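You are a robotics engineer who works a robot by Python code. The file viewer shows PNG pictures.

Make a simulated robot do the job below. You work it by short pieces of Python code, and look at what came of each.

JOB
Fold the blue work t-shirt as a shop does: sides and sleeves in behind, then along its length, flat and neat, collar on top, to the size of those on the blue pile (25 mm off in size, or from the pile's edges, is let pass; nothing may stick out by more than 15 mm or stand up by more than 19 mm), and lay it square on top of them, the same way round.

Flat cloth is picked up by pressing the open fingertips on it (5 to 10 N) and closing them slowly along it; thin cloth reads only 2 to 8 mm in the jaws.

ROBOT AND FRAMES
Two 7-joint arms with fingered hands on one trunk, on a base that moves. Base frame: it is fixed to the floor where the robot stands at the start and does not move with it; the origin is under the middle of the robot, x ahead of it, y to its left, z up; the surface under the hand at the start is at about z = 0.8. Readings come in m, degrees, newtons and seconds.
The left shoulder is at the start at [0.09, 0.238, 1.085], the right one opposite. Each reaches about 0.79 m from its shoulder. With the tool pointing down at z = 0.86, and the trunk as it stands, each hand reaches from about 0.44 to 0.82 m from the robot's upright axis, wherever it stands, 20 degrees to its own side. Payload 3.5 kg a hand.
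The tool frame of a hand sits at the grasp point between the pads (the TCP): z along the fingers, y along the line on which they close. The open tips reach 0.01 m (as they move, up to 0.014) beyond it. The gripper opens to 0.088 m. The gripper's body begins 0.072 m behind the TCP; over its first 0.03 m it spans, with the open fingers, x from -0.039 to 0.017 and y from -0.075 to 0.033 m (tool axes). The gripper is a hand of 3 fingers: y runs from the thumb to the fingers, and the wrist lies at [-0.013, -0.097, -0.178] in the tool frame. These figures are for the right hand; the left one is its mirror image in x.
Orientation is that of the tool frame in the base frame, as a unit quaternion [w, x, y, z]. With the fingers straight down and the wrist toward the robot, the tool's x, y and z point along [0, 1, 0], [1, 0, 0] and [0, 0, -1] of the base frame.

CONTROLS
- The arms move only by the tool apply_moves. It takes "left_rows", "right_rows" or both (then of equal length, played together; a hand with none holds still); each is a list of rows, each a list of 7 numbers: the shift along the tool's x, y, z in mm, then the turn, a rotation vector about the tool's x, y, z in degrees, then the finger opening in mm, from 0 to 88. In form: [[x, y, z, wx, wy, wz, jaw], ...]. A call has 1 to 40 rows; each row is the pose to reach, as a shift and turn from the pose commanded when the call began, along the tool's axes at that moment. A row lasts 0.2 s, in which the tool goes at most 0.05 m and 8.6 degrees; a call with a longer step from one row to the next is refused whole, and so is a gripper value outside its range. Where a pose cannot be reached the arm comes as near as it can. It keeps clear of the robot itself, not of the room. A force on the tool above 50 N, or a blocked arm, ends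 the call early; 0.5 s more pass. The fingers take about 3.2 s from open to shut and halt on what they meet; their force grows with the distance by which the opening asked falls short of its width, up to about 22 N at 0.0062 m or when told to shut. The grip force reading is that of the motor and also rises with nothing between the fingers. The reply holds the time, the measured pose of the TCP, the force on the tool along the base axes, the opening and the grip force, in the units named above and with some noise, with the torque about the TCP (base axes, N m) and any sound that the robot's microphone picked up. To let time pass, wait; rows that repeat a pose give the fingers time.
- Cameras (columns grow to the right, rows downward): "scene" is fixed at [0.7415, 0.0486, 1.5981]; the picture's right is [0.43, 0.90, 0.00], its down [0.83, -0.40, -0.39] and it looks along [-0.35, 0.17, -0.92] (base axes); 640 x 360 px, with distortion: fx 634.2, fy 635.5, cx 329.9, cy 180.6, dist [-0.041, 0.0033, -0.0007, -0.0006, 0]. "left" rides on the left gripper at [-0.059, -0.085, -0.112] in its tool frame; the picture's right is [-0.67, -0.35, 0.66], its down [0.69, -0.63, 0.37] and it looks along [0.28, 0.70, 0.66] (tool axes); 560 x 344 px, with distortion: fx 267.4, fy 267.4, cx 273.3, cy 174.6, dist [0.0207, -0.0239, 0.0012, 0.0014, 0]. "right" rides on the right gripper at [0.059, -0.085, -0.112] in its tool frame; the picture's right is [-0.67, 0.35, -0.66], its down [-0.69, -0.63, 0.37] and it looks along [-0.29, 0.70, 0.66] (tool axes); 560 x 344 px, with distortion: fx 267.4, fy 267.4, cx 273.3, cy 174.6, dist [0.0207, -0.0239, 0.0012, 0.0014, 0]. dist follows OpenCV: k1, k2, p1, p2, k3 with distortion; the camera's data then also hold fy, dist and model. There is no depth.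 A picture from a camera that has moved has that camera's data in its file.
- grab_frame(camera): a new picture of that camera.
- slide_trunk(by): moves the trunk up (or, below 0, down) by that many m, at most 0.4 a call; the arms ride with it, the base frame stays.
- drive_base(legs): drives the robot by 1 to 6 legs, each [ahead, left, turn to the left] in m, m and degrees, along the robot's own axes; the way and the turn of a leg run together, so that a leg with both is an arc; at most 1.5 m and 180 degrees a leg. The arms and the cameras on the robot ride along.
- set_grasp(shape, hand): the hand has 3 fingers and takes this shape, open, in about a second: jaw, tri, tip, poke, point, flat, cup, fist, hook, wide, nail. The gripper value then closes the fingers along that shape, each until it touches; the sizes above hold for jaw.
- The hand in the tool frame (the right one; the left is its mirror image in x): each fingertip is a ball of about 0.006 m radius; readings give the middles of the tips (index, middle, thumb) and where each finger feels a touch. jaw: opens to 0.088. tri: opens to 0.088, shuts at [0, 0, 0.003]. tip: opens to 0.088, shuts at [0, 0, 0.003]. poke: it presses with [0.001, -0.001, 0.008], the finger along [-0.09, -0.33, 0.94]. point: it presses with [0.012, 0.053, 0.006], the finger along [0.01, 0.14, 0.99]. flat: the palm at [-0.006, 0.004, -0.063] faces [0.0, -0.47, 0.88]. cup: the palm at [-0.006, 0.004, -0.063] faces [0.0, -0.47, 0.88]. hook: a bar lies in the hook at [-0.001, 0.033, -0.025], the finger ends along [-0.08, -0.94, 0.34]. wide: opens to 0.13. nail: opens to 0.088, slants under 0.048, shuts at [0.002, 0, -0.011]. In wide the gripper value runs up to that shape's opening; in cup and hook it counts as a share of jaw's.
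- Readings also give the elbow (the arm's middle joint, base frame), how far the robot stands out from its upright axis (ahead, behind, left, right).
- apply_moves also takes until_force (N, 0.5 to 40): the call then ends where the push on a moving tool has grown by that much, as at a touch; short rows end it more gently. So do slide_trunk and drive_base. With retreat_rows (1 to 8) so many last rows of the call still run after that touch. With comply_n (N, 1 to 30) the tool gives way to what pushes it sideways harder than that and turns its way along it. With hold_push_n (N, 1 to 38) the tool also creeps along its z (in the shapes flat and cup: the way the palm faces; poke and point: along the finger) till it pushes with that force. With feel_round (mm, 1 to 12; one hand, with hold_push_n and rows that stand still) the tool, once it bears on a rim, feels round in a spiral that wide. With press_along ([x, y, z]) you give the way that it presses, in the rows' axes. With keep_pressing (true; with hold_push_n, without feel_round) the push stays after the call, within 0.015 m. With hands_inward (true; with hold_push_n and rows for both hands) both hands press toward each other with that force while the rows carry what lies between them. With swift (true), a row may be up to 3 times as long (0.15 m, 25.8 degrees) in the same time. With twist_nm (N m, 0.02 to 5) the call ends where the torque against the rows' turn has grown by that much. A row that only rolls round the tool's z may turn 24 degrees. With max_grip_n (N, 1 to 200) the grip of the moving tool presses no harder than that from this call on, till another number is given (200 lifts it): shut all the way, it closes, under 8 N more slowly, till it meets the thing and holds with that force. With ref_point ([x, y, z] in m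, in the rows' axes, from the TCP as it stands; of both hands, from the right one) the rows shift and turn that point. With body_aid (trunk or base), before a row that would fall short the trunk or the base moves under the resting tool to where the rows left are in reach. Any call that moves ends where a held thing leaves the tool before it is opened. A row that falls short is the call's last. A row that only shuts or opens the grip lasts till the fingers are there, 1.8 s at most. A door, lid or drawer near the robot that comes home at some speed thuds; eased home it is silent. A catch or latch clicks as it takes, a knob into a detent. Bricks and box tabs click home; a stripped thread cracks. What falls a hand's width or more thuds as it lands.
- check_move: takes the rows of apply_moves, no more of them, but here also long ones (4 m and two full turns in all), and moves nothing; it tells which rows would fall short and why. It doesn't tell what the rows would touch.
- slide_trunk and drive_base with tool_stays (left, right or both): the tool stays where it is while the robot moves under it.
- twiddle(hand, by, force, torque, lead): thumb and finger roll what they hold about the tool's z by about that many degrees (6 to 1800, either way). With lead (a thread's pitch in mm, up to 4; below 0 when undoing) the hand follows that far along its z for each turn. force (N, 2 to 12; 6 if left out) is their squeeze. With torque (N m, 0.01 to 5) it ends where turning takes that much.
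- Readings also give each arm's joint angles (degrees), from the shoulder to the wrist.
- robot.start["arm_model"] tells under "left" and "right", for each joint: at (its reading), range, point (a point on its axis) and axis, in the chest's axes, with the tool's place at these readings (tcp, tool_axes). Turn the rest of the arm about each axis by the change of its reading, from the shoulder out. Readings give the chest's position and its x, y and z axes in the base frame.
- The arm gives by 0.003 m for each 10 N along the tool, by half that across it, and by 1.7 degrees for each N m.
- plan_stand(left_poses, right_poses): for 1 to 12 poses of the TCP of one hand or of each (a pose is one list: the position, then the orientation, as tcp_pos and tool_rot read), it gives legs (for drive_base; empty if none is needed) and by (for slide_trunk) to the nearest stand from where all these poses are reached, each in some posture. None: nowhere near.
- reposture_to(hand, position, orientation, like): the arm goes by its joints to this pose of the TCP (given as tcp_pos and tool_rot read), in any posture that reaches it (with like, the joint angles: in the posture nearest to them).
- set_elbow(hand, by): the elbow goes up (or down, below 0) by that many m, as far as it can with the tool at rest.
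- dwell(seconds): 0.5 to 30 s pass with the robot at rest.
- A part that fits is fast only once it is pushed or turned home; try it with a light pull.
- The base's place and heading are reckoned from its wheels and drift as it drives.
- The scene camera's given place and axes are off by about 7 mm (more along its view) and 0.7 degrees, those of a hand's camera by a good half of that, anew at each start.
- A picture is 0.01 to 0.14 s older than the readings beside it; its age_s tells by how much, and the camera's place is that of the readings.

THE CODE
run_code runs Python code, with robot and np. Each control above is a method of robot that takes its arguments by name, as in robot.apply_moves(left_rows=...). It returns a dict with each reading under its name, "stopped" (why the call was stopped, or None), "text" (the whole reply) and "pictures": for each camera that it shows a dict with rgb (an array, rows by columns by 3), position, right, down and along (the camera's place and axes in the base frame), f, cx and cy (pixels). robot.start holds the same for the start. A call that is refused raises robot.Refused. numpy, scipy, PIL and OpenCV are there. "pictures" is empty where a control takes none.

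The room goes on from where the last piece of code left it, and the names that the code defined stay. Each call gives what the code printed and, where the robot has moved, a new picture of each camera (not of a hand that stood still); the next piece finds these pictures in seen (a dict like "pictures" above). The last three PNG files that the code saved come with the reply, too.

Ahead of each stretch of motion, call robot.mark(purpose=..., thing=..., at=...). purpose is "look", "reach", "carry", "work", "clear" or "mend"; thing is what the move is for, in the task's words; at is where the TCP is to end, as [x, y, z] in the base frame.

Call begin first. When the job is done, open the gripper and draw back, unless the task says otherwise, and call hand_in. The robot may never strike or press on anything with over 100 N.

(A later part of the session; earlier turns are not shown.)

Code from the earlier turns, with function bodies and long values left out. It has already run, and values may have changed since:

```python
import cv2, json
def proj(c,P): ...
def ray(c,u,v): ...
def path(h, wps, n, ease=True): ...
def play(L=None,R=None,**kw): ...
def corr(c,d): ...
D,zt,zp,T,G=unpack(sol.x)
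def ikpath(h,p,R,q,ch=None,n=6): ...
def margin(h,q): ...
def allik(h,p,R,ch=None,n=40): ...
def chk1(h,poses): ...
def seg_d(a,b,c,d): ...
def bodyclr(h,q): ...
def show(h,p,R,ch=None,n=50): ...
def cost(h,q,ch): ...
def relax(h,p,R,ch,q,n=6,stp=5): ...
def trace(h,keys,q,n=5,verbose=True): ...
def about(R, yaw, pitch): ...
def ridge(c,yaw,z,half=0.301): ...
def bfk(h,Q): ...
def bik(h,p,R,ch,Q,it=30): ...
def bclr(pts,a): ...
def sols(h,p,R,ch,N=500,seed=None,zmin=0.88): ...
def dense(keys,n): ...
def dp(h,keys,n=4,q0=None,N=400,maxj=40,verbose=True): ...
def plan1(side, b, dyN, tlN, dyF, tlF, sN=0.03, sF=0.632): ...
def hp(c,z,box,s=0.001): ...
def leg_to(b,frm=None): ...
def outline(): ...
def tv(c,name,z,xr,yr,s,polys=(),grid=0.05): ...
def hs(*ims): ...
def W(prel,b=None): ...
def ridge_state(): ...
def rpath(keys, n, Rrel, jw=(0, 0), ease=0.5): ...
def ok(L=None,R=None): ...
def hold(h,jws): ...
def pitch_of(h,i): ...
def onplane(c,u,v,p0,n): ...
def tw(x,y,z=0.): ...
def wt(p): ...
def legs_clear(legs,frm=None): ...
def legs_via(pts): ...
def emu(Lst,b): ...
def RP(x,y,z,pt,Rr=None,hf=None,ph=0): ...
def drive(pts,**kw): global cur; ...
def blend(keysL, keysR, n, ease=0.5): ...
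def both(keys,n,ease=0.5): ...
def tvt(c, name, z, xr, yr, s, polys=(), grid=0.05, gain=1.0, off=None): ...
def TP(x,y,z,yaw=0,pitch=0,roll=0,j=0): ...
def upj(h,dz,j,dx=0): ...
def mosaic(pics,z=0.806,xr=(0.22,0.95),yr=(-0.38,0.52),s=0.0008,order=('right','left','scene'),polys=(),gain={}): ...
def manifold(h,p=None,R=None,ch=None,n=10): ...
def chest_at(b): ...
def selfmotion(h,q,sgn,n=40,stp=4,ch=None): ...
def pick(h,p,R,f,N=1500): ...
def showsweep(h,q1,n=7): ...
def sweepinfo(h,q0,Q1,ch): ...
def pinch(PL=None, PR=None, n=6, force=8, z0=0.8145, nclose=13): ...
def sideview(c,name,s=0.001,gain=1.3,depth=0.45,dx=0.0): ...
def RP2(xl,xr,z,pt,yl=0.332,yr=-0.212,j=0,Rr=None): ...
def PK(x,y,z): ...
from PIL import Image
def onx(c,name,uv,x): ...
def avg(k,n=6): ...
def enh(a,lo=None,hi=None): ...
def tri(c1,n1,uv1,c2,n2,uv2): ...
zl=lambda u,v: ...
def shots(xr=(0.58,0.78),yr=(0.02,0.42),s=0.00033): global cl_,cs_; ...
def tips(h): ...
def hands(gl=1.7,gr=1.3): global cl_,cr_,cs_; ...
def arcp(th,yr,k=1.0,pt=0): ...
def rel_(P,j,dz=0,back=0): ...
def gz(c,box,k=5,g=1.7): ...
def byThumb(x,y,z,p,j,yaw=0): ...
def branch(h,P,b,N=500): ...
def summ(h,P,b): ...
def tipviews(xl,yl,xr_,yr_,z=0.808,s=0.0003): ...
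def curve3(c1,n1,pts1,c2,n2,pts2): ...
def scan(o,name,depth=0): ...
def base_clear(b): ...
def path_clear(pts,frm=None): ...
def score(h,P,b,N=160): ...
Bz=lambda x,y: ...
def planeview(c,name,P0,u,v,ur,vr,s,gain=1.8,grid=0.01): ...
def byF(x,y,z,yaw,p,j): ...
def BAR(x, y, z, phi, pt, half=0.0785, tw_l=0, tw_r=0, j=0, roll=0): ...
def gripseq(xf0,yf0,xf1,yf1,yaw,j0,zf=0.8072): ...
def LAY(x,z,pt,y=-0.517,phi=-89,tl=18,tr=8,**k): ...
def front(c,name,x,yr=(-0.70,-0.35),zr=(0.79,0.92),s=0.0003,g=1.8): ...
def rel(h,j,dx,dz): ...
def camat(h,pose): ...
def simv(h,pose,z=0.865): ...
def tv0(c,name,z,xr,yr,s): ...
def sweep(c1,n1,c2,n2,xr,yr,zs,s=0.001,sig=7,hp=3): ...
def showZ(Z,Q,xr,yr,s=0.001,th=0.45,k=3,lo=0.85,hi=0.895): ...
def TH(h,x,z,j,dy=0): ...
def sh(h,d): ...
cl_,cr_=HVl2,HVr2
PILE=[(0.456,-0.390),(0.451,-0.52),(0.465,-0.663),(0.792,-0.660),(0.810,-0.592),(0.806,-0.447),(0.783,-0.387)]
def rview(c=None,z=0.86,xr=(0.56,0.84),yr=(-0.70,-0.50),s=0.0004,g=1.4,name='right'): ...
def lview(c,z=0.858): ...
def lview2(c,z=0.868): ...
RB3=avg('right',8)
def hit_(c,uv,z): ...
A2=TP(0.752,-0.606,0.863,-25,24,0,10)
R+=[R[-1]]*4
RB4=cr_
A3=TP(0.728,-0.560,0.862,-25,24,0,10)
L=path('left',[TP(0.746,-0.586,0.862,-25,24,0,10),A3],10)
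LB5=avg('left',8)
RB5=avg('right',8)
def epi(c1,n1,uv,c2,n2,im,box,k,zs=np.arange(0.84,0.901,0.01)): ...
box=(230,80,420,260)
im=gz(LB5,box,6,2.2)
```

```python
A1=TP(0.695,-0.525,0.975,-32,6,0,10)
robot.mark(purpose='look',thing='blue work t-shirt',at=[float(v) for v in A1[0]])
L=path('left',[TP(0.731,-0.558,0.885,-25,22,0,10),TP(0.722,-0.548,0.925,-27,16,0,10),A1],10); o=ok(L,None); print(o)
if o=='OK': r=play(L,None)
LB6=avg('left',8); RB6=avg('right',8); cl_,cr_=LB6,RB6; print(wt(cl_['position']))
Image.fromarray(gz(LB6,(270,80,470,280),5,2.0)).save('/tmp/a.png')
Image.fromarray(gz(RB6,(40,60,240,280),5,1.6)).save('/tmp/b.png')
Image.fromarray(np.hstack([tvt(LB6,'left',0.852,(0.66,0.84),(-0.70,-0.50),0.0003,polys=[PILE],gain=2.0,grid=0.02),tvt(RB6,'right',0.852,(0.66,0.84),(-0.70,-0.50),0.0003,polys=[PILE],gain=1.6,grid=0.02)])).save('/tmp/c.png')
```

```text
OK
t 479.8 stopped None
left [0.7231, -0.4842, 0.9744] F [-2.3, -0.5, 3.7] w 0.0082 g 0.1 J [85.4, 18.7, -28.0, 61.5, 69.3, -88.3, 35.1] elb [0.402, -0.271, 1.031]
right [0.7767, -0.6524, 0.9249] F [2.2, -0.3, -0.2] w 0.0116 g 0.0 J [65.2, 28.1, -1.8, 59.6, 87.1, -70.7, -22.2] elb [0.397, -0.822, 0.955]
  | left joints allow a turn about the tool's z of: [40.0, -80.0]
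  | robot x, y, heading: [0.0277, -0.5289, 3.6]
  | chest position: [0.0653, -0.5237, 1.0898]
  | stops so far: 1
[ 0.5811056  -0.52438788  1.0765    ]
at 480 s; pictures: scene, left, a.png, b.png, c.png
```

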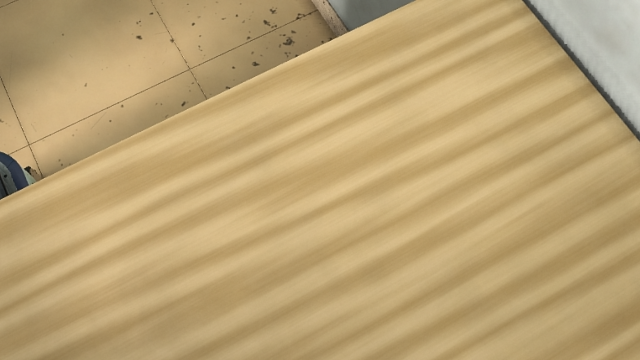

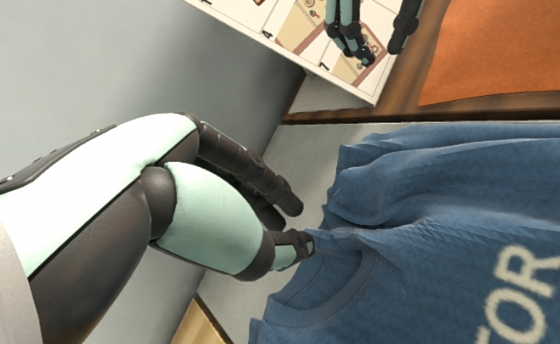

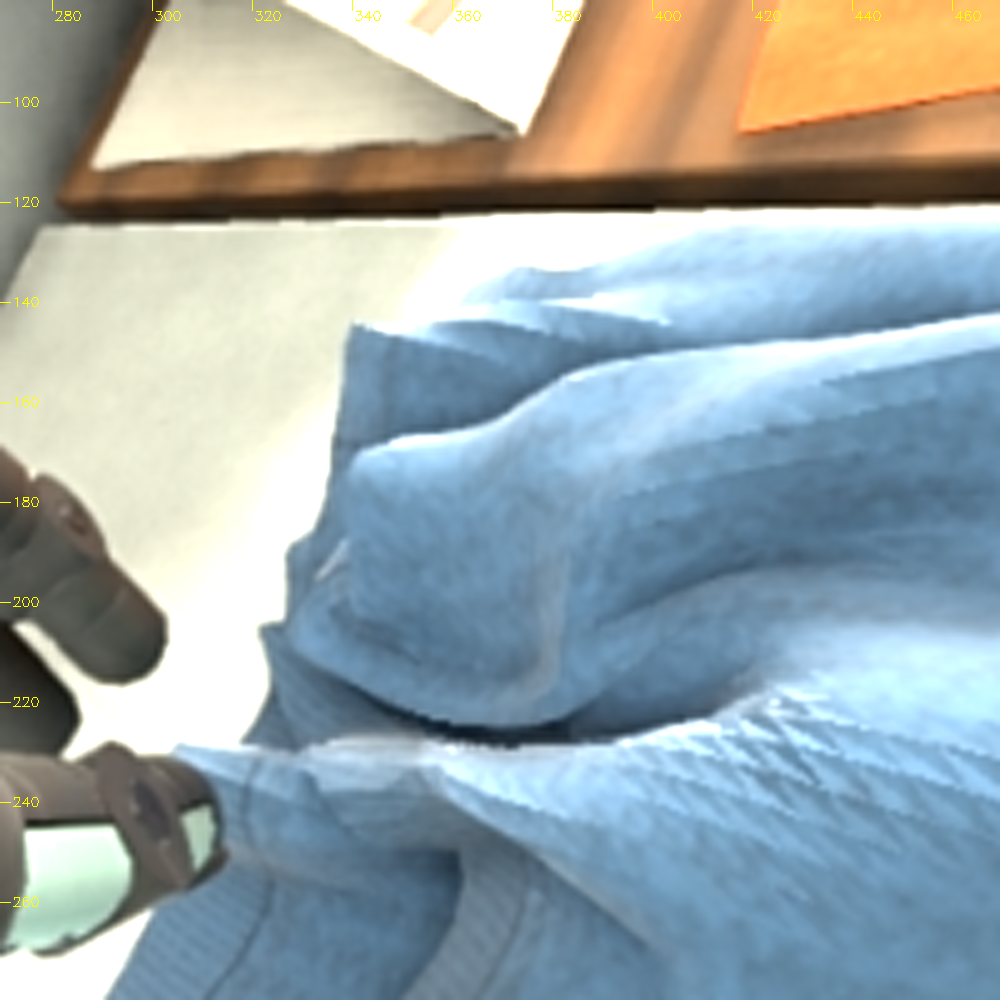

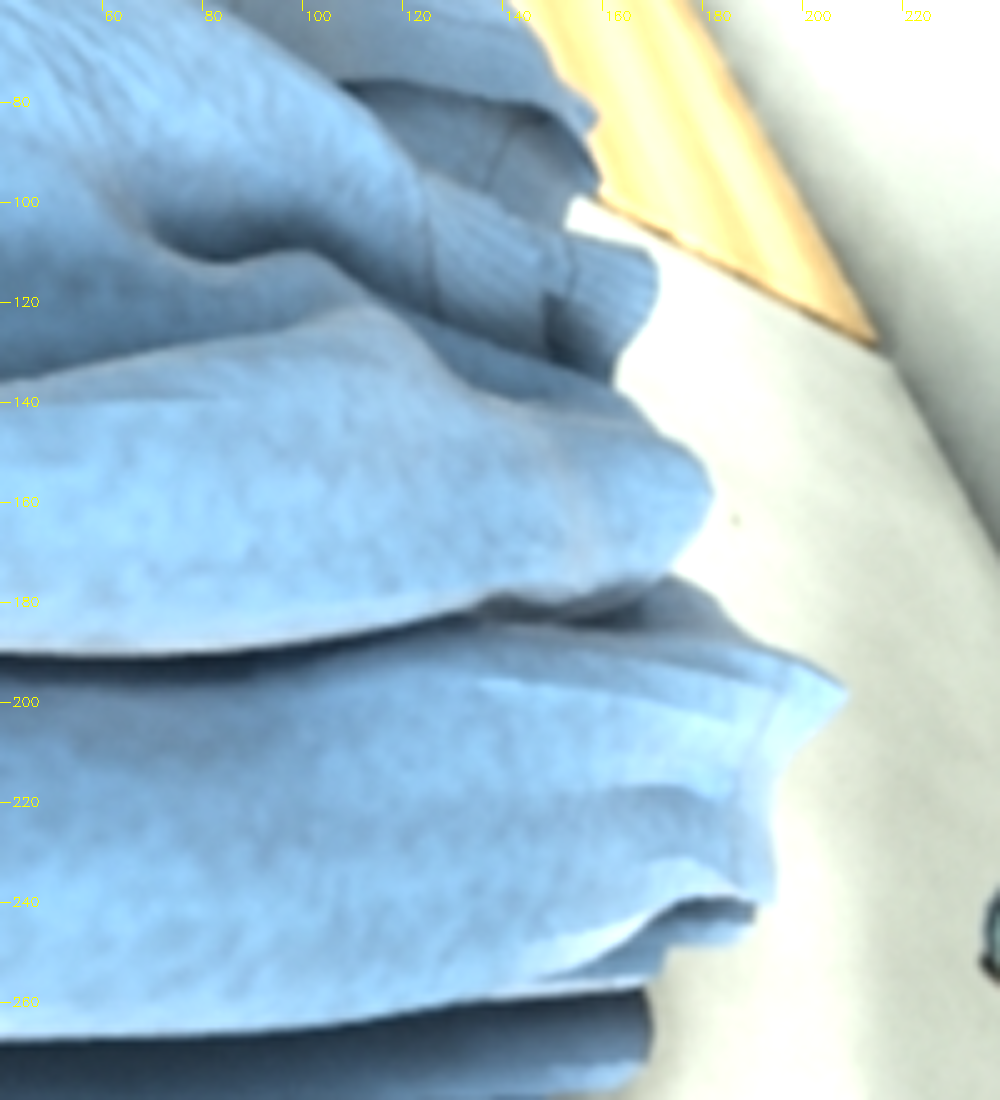

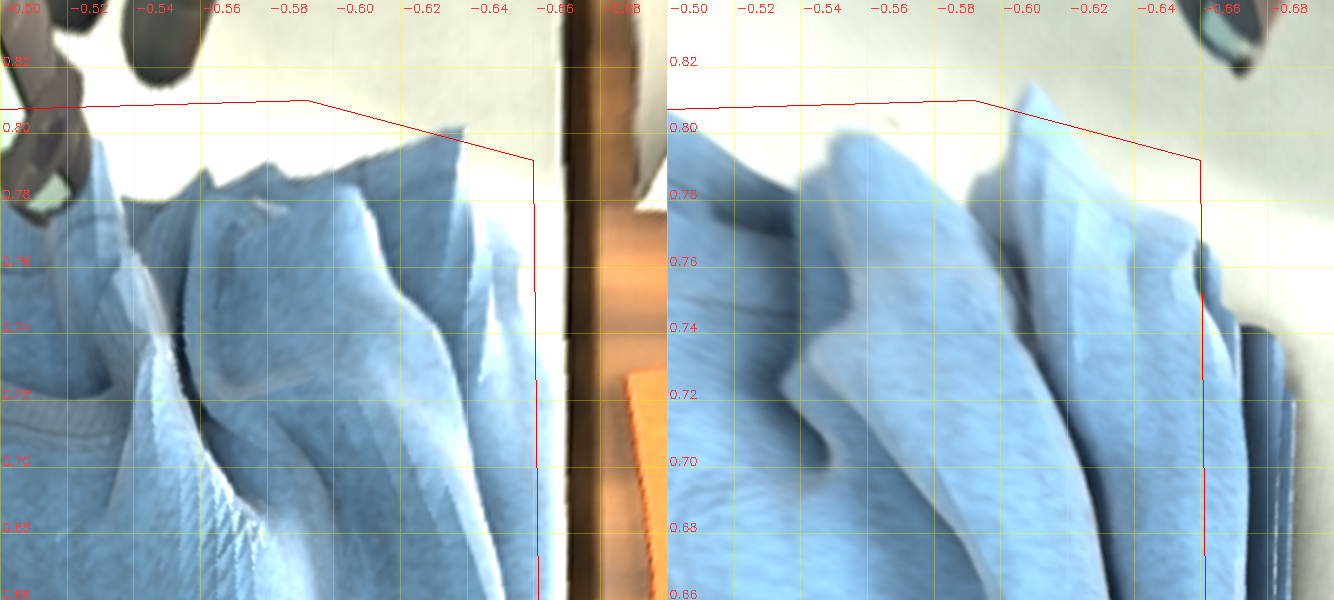

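```python
for yaw,pt in ((45,36),(40,36),(35,34),(35,38),(30,32),(30,36),(25,32),(20,30)):
    R=path('right',[byThumb(0.768,-0.625,0.895,pt,56,yaw),byThumb(0.772,-0.613,0.868,pt,56,yaw),byThumb(0.772,-0.612,0.850,pt,56,yaw),byThumb(0.772,-0.586,0.850,pt,56,yaw)],20)
    p,Rm,_=R[-1]; print(yaw,pt,ok(None,R),wt(p+Rm@np.array([0.059,-0.085,-0.112])).round(3))
```

```text
45 36 right(row 19: the arm is stretched; short by 0.009 m and 0.0 degrees; the last p [ 0.654 -0.621  0.913]
40 36 OK [ 0.651 -0.611  0.913]
35 34 OK [ 0.651 -0.599  0.917]
35 38 OK [ 0.648 -0.601  0.91 ]
30 32 OK [ 0.653 -0.587  0.921]
30 36 OK [ 0.649 -0.589  0.913]
25 32 OK [ 0.653 -0.576  0.921]
20 30 OK [ 0.657 -0.565  0.924]
at 480 s; pictures: scene
```

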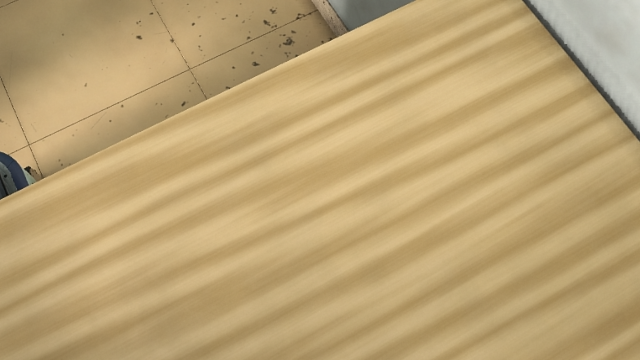

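```python
Y2,P2a=35,34
T=lambda x,y,z,j=56: byThumb(x,y,z,P2a,j,Y2)
robot.mark(purpose='mend',thing='blue work t-shirt',at=[float(v) for v in T(0.774,-0.612,0.85)[0]])
R=path('right',[T(0.768,-0.628,0.897,50),T(0.774,-0.614,0.872),T(0.774,-0.612,0.8505)],12)
R+=[T(0.774,y,0.8503) for y in (-0.610,-0.606,-0.601,-0.596,-0.591,-0.588)]
o=ok(None,R); print(o)
if o=='OK': r=play(None,R)
hands(1.8,1.3)
Image.fromarray(np.hstack([tvt(c,'left',0.852,(0.62,0.84),(-0.70,-0.50),0.0003,polys=[PILE],gain=2.0,grid=0.02) for c in (LB6,cl_)])).save('/tmp/c.png')
```

```text
OK
t 483.7 stopped None
left [0.723, -0.484, 0.9745] F [-2.1, -0.3, 3.5] w 0.0082 g 0.0 J [85.4, 18.7, -28.0, 61.5, 69.3, -88.2, 35.0] elb [0.402, -0.272, 1.031]
right [0.8288, -0.526, 0.8728] F [1.6, -1.9, 1.5] w 0.0564 g 0.1 J [75.6, 11.6, -5.3, 33.6, 70.5, -36.2, -36.3] elb [0.413, -0.72, 0.977]
  | right joints allow a turn about the tool's z of: [0.0, 0.0]
  | robot x, y, heading: [0.0278, -0.5289, 3.6]
  | chest position: [0.065, -0.5233, 1.0898]
  | stops so far: 1
at 484 s; pictures: scene, right, a.png, c.png
```

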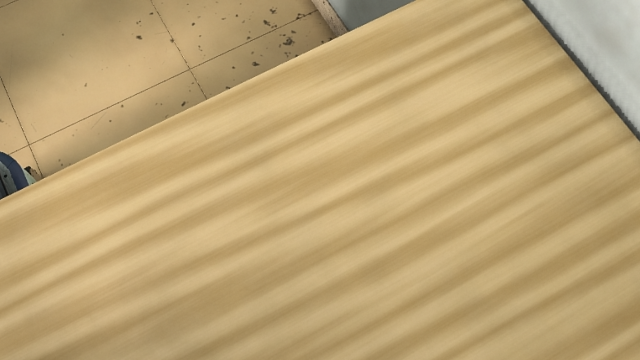

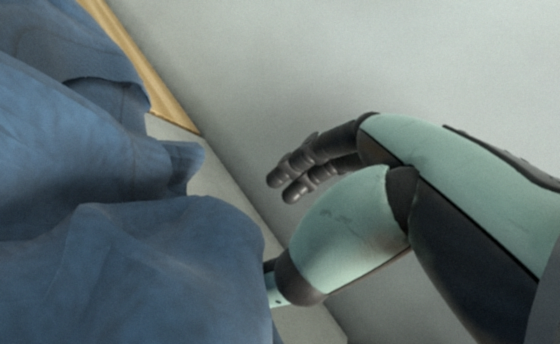

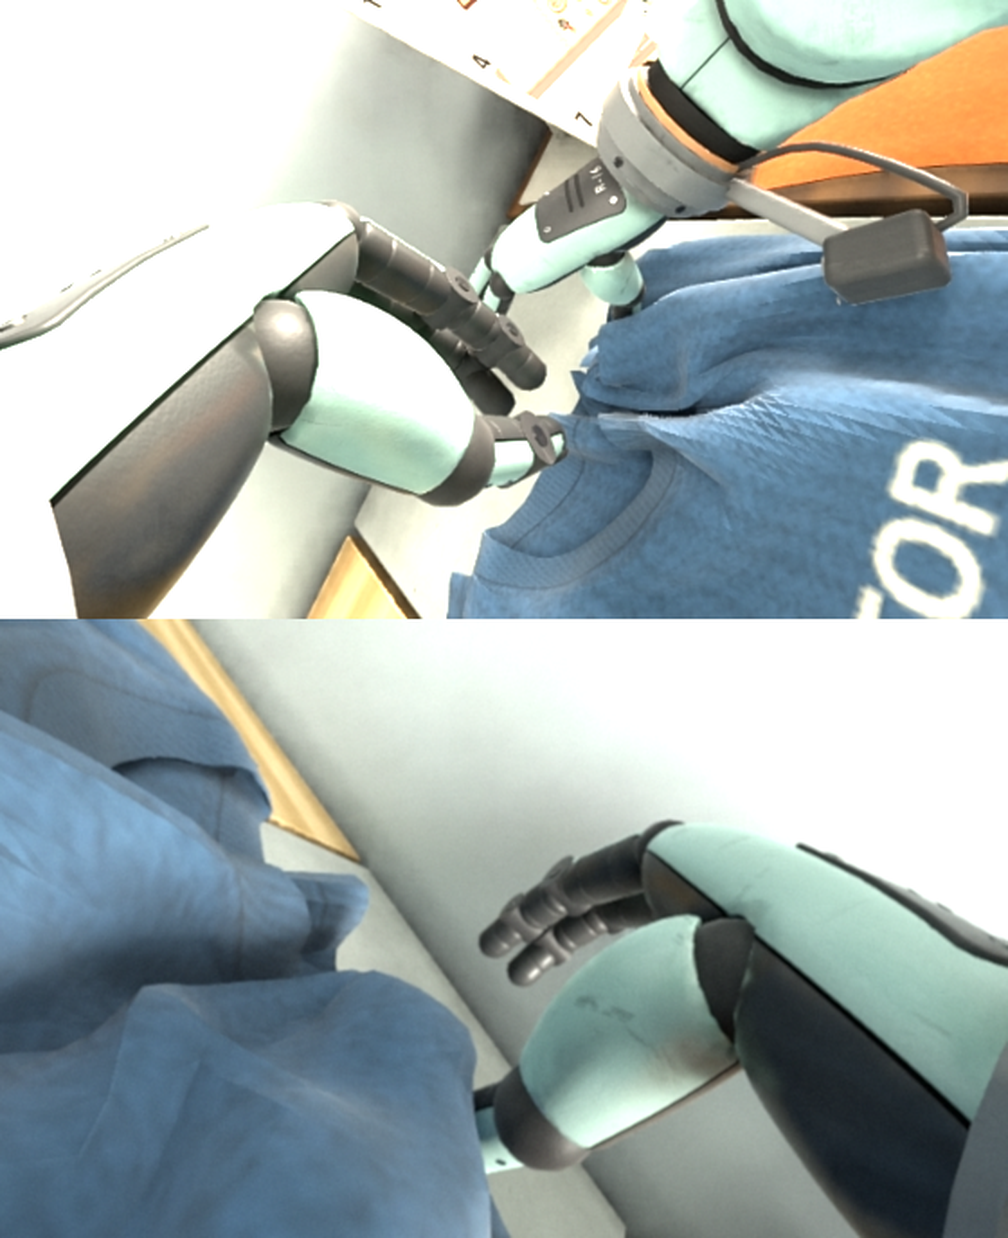

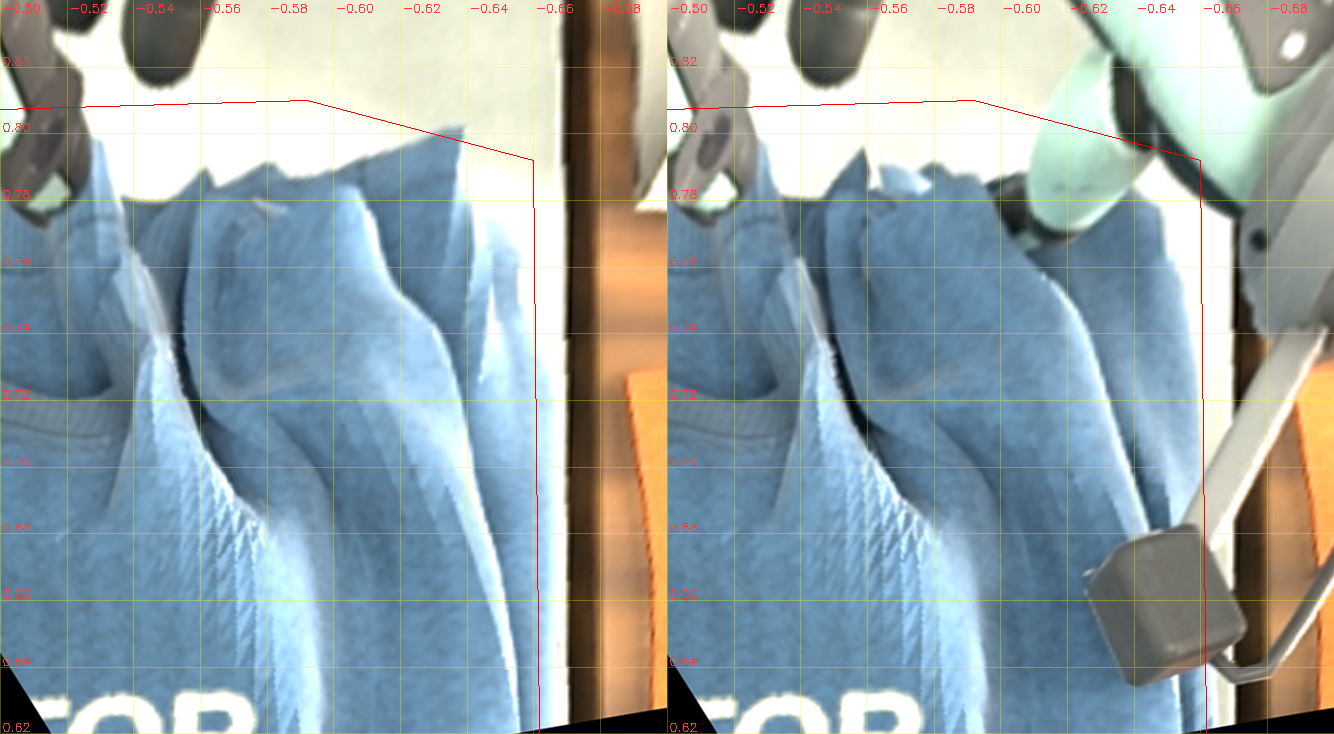

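```python
B=byThumb(0.735,-0.665,0.885,40,44,48)
robot.mark(purpose='mend',thing='blue work t-shirt',at=[float(v) for v in B[0]])
R=path('right',[T(0.776,-0.591,0.862),T(0.776,-0.606,0.882),byThumb(0.757,-0.643,0.892,37,50,42),B],11)
o=ok(None,R); print(o)
if o=='OK': r=play(None,R)
LB7=avg('left',8); RB7=avg('right',8); cl_,cr_=LB7,RB7; print(wt(cr_['position']))
Image.fromarray(gz(LB7,(270,80,560,280),4,2.0)).save('/tmp/a.png')
Image.fromarray(gz(RB7,(0,60,290,344),4,1.6)).save('/tmp/b.png')
Image.fromarray(np.hstack([tvt(LB7,'left',0.868,(0.62,0.84),(-0.70,-0.50),0.0003,polys=[PILE],gain=2.0,grid=0.02),tvt(RB7,'right',0.868,(0.62,0.84),(-0.70,-0.50),0.0003,polys=[PILE],gain=1.6,grid=0.02)])).save('/tmp/c.png')
```

```text
OK
t 486.4 stopped None
left [0.7233, -0.484, 0.9743] F [-2.7, -0.5, 3.2] w 0.0082 g 0.0 J [85.4, 18.7, -28.0, 61.5, 69.3, -88.3, 35.1] elb [0.402, -0.272, 1.031]
right [0.7844, -0.6063, 0.9061] F [1.0, 0.2, -1.6] w 0.0435 g 0.0 J [63.2, 20.6, 2.7, 54.6, 92.8, -60.3, -41.9] elb [0.39, -0.791, 0.933]
  | right joints allow a turn about the tool's z of: [150.0, -20.0]
  | robot x, y, heading: [0.0278, -0.5289, 3.6]
  | chest position: [0.0653, -0.5235, 1.0898]
  | stops so far: 1
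[ 0.61415644 -0.71316525  0.9377    ]
at 486 s; pictures: scene, right, a.png, b.png, c.png
```

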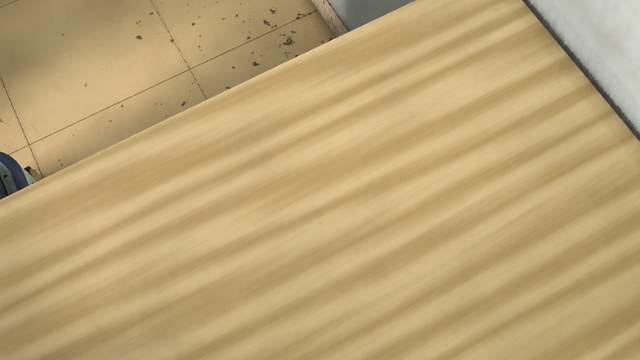

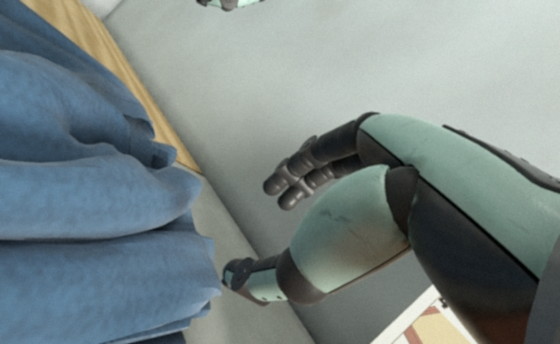

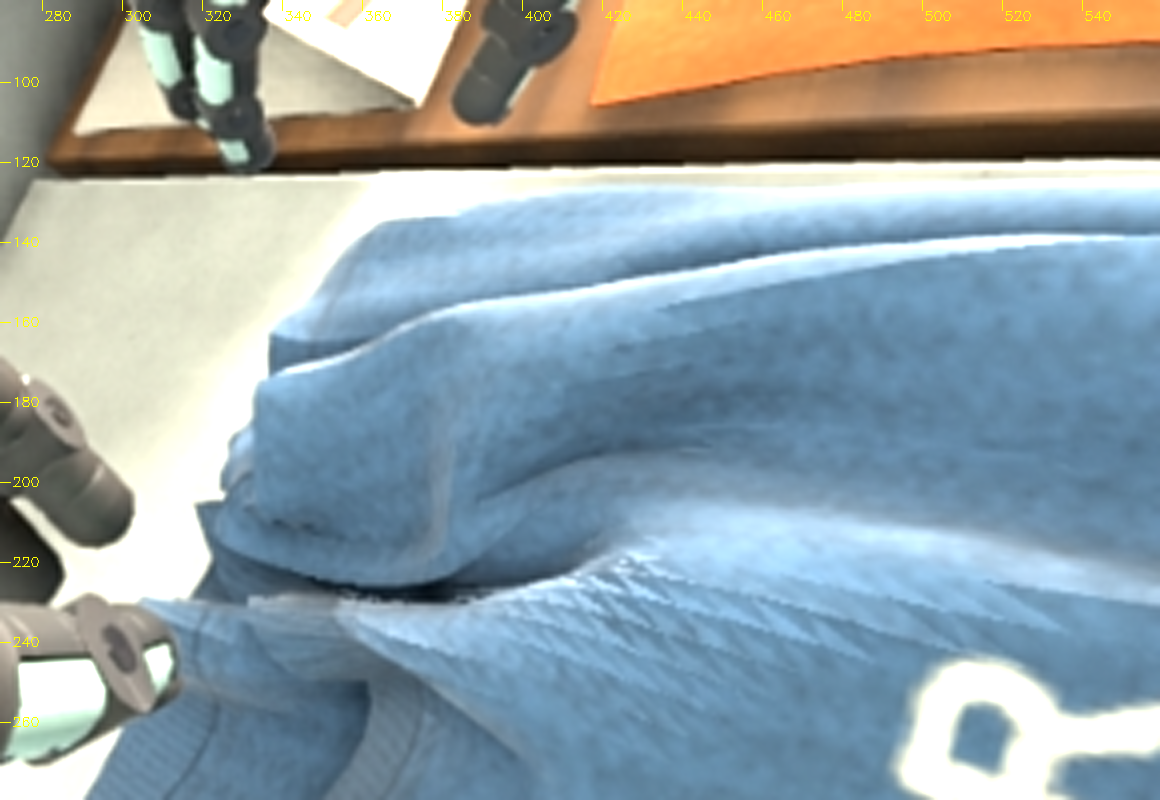

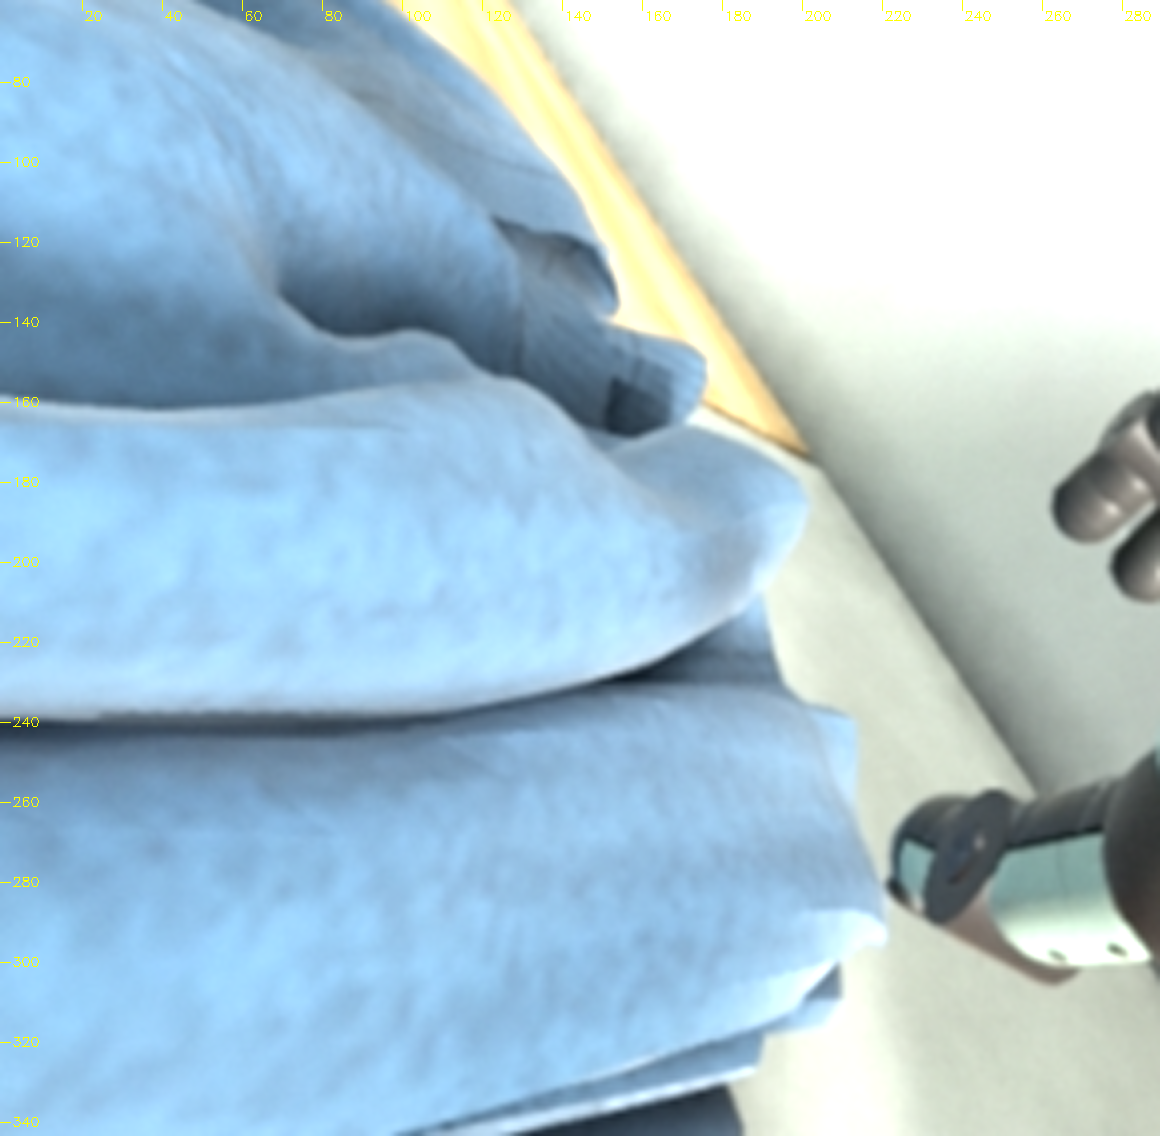

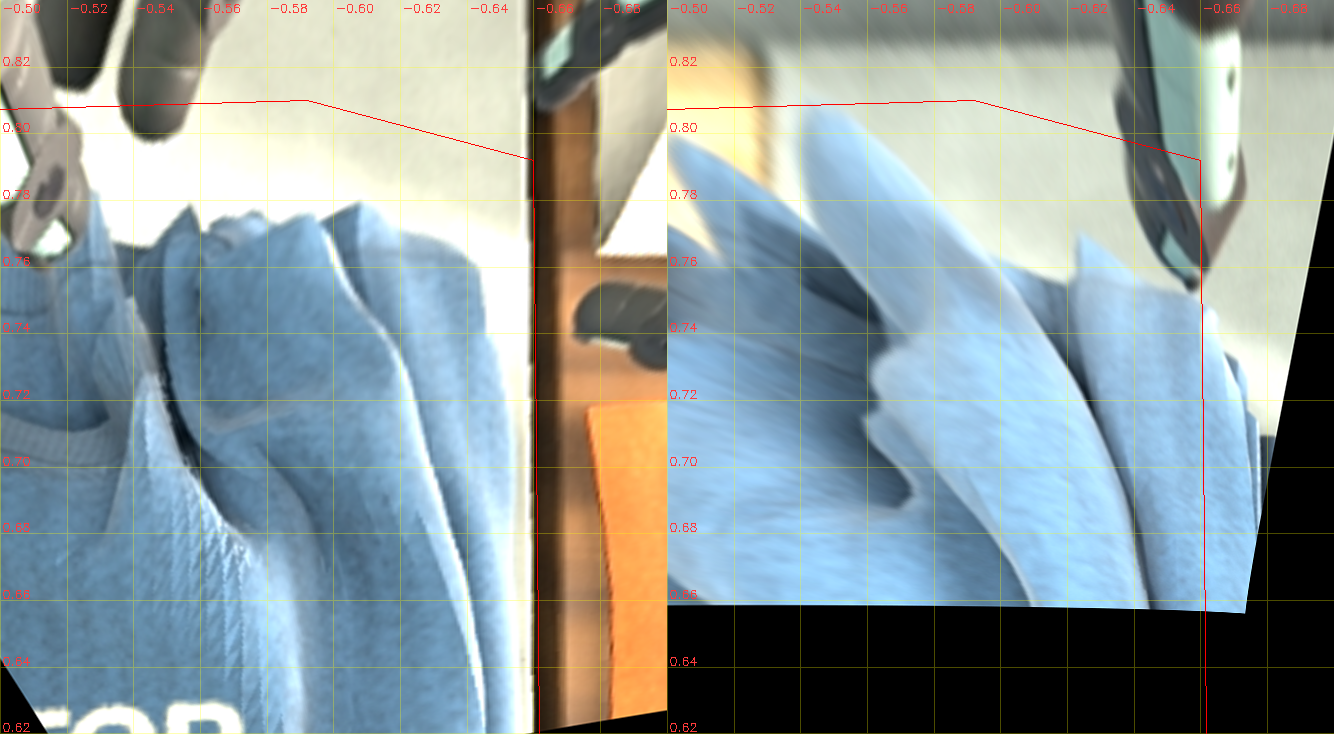

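```python
for yw in (56,52,48):
    seq=[(0.733,-0.655,0.880,42),(0.731,-0.644,0.872,40),(0.730,-0.634,0.864,38),(0.731,-0.626,0.859,38),(0.732,-0.618,0.8575,38),(0.733,-0.610,0.857,38),(0.734,-0.603,0.857,38),(0.735,-0.598,0.857,38)]
    R=[byThumb(x,y,z,42,j,48+(yw-48)*min(1,(i+1)/3)) for i,(x,y,z,j) in enumerate(seq)]
    o=ok(None,R); print(yw,o)
    if o=='OK': break
Y3=yw
robot.mark(purpose='mend',thing='blue work t-shirt',at=[float(v) for v in R[-1][0]])
if o=='OK': r=play(None,R)
hands(1.8,1.3)
Image.fromarray(np.hstack([tvt(c,'left',0.868,(0.62,0.84),(-0.70,-0.50),0.0003,polys=[PILE]+tips('right'),gain=2.0,grid=0.02) for c in (LB7,cl_)])).save('/tmp/c.png')
```

```text
56 OK
t 489.0 stopped None
left [0.7232, -0.4838, 0.9743] F [-2.7, -0.3, 3.4] w 0.0082 g 0.1 J [85.4, 18.7, -28.0, 61.5, 69.3, -88.3, 35.1] elb [0.402, -0.271, 1.031]
right [0.7769, -0.5415, 0.8765] F [0.9, -0.7, -1.0] w 0.0377 g 0.1 J [68.4, 13.9, 4.8, 40.5, 99.6, -62.2, -57.4] elb [0.401, -0.749, 0.947]
  | right joints allow a turn about the tool's z of: [150.0, -10.0]
  | robot x, y, heading: [0.0277, -0.5289, 3.6]
  | chest position: [0.0654, -0.5232, 1.0898]
  | stops so far: 1
at 489 s; pictures: scene, right, a.png, c.png
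```

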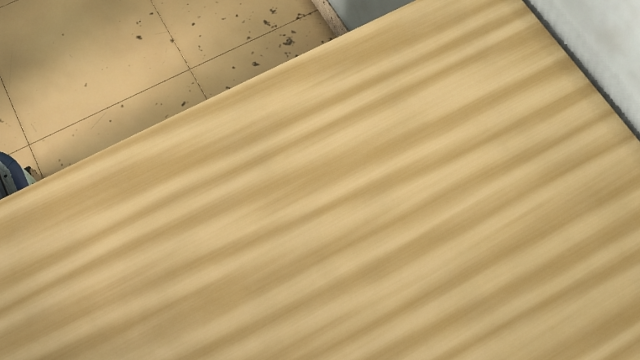

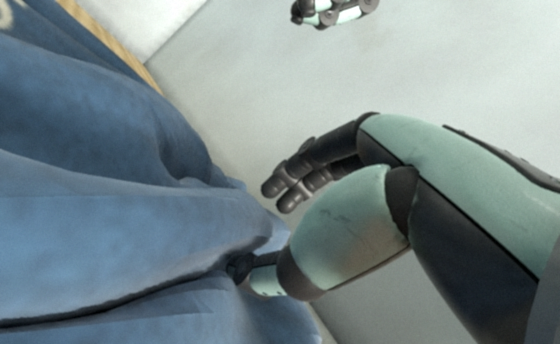

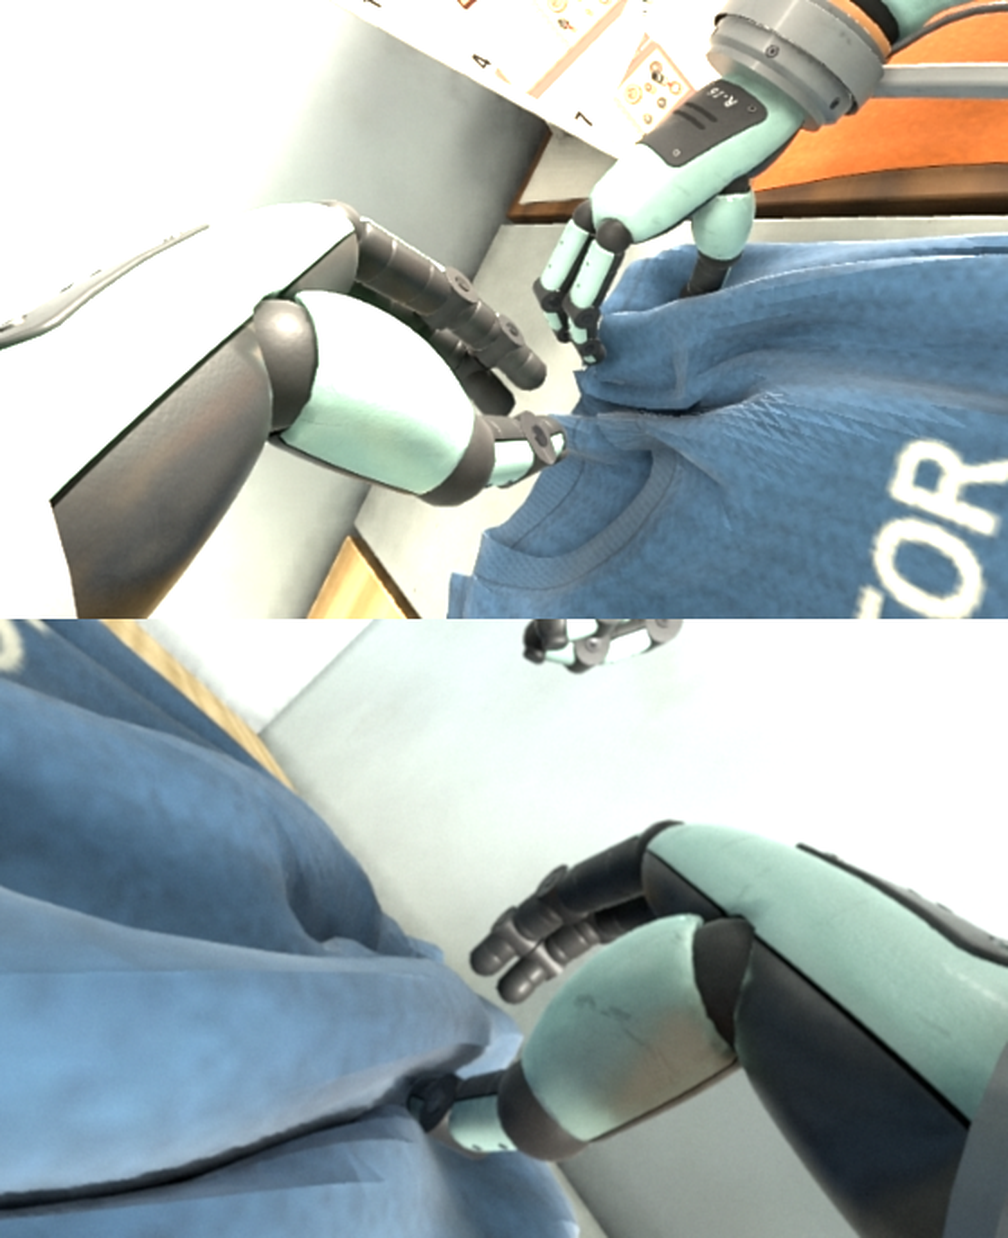

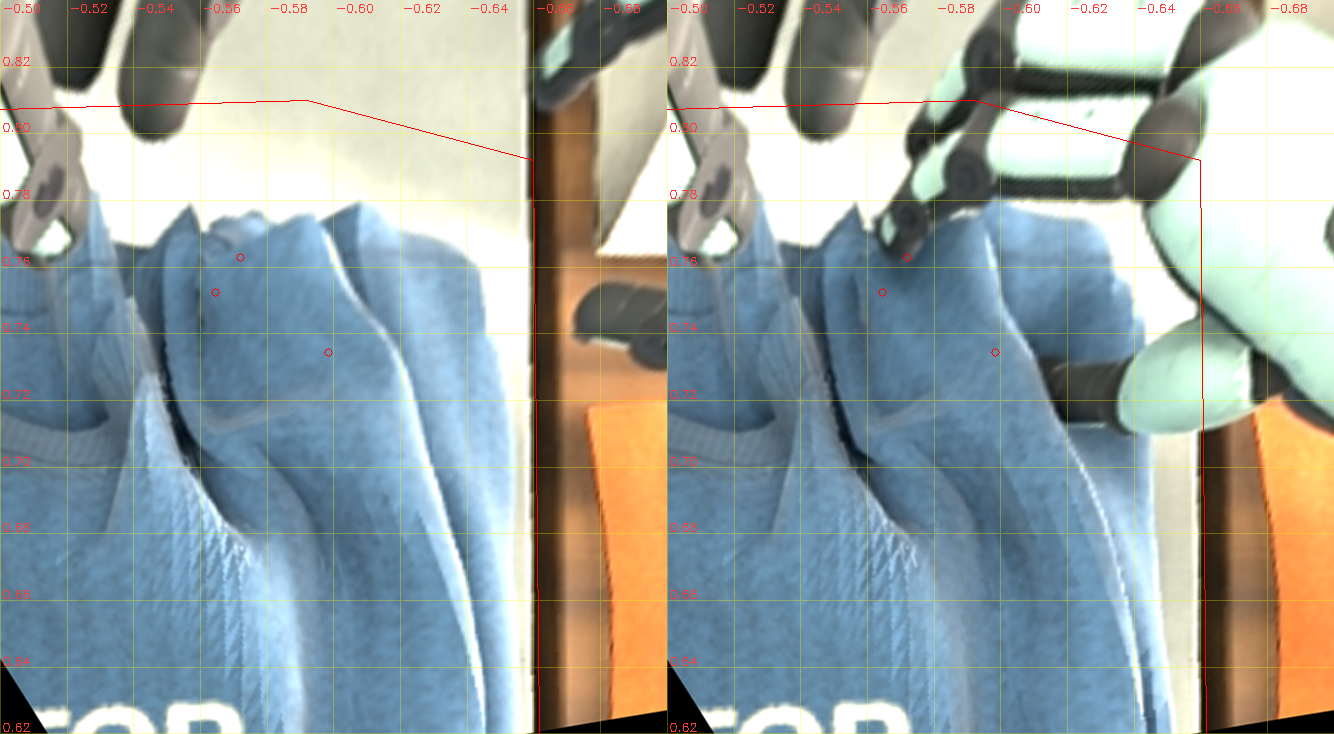

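```python
seq=[(0.735,-0.598,0.860,38),(0.735,-0.597,0.864,38),(0.735,-0.595,0.867,37),(0.735,-0.592,0.868,35)]
R=[byThumb(x,y,z,42,j,Y3) for x,y,z,j in seq]
r=play(None,R); hands(1.8,1.5)
Image.fromarray(np.hstack([tvt(c,'left',0.868,(0.62,0.84),(-0.70,-0.50),0.0003,polys=[PILE]+tips('right'),gain=2.0,grid=0.02) for c in (LB7,cl_)])).save('/tmp/c.png')
```

```text
t 490.3 stopped None
left [0.7233, -0.4838, 0.9743] F [-2.8, -0.5, 3.4] w 0.0082 g 0.0 J [85.4, 18.7, -28.0, 61.5, 69.3, -88.3, 35.1] elb [0.402, -0.271, 1.031]
right [0.7755, -0.5363, 0.8864] F [0.0, -1.0, -1.4] w 0.0343 g 0.0 J [68.3, 13.9, 3.8, 43.0, 98.4, -61.9, -54.6] elb [0.4, -0.749, 0.946]
  | right joints allow a turn about the tool's z of: [150.0, -10.0]
  | robot x, y, heading: [0.0277, -0.5289, 3.6]
  | chest position: [0.0654, -0.5232, 1.0898]
  | stops so far: 1
at 490 s; pictures: scene, right, a.png, c.png
```

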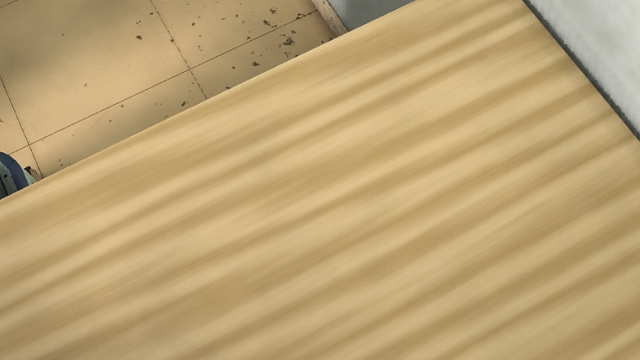

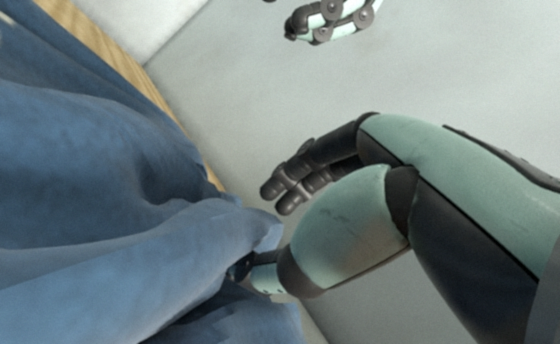

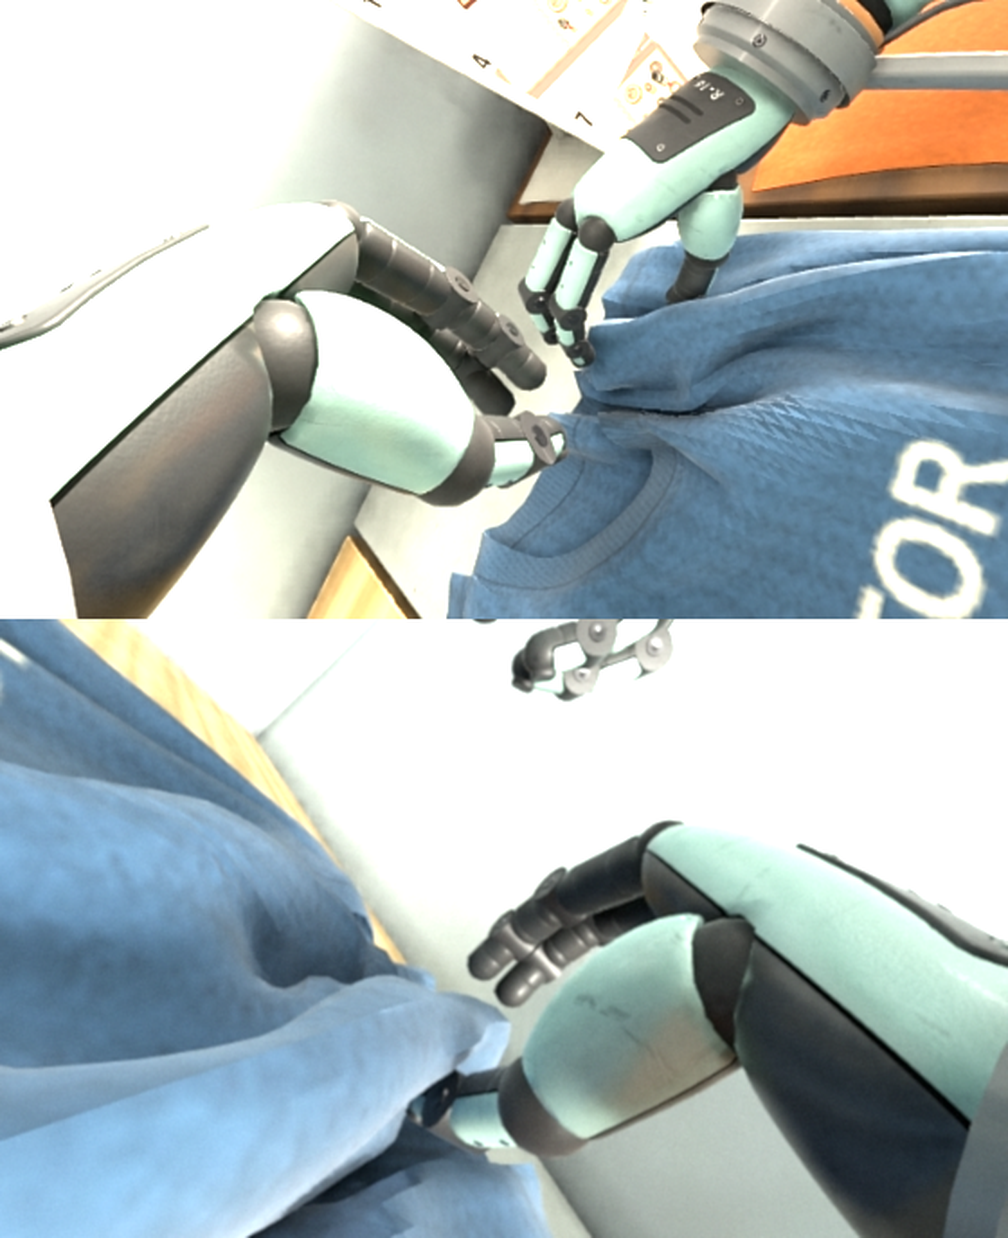

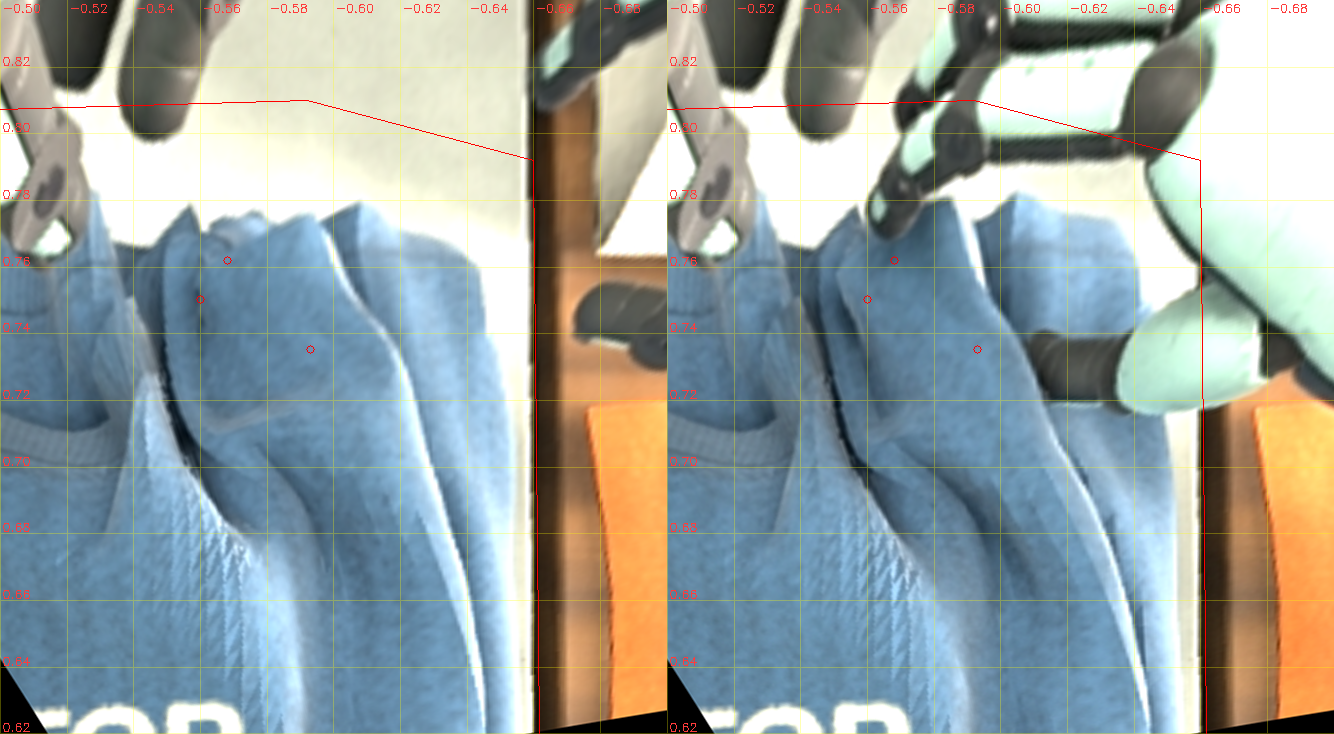

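```python
seq=[(0.736,-0.589,0.867,30),(0.736,-0.587,0.866,25),(0.736,-0.586,0.866,19),(0.736,-0.586,0.866,14),(0.736,-0.586,0.866,9),(0.736,-0.586,0.866,4)]
R=[byThumb(x,y,z,42,j,Y3) for x,y,z,j in seq]; R+=[(R[-1][0],R[-1][1],0)]*2
r=play(None,R); hands(1.8,1.5); print(r['right_fingertips'],tips('right'))
```

```text
t 492.6 stopped None
left [0.7232, -0.4839, 0.9743] F [-2.6, -0.3, 3.5] w 0.0082 g 0.1 J [85.4, 18.7, -28.0, 61.5, 69.3, -88.3, 35.1] elb [0.402, -0.272, 1.031]
right [0.7707, -0.5398, 0.8742] F [0.1, 1.6, 0.2] w 0.0071 g 22.5 J [66.4, 13.6, 4.1, 44.1, 98.7, -62.0, -55.5] elb [0.395, -0.751, 0.937]
  | right joints allow a turn about the tool's z of: [150.0, -10.0]
  | robot x, y, heading: [0.0277, -0.5289, 3.6]
  | chest position: [0.0653, -0.5232, 1.0898]
  | stops so far: 1
[[0.0006, 0.0099, 0.0032], [-0.0092, 0.0074, 0.0018], [0.0001, -0.0036, -0.0007]] [array([[ 0.74322374, -0.57421739,  0.87816337]]), array([[ 0.74978556, -0.58201435,  0.87753095]]), array([[ 0.73656891, -0.58497773,  0.87202838]])]
at 493 s; pictures: scene, right, a.png
```

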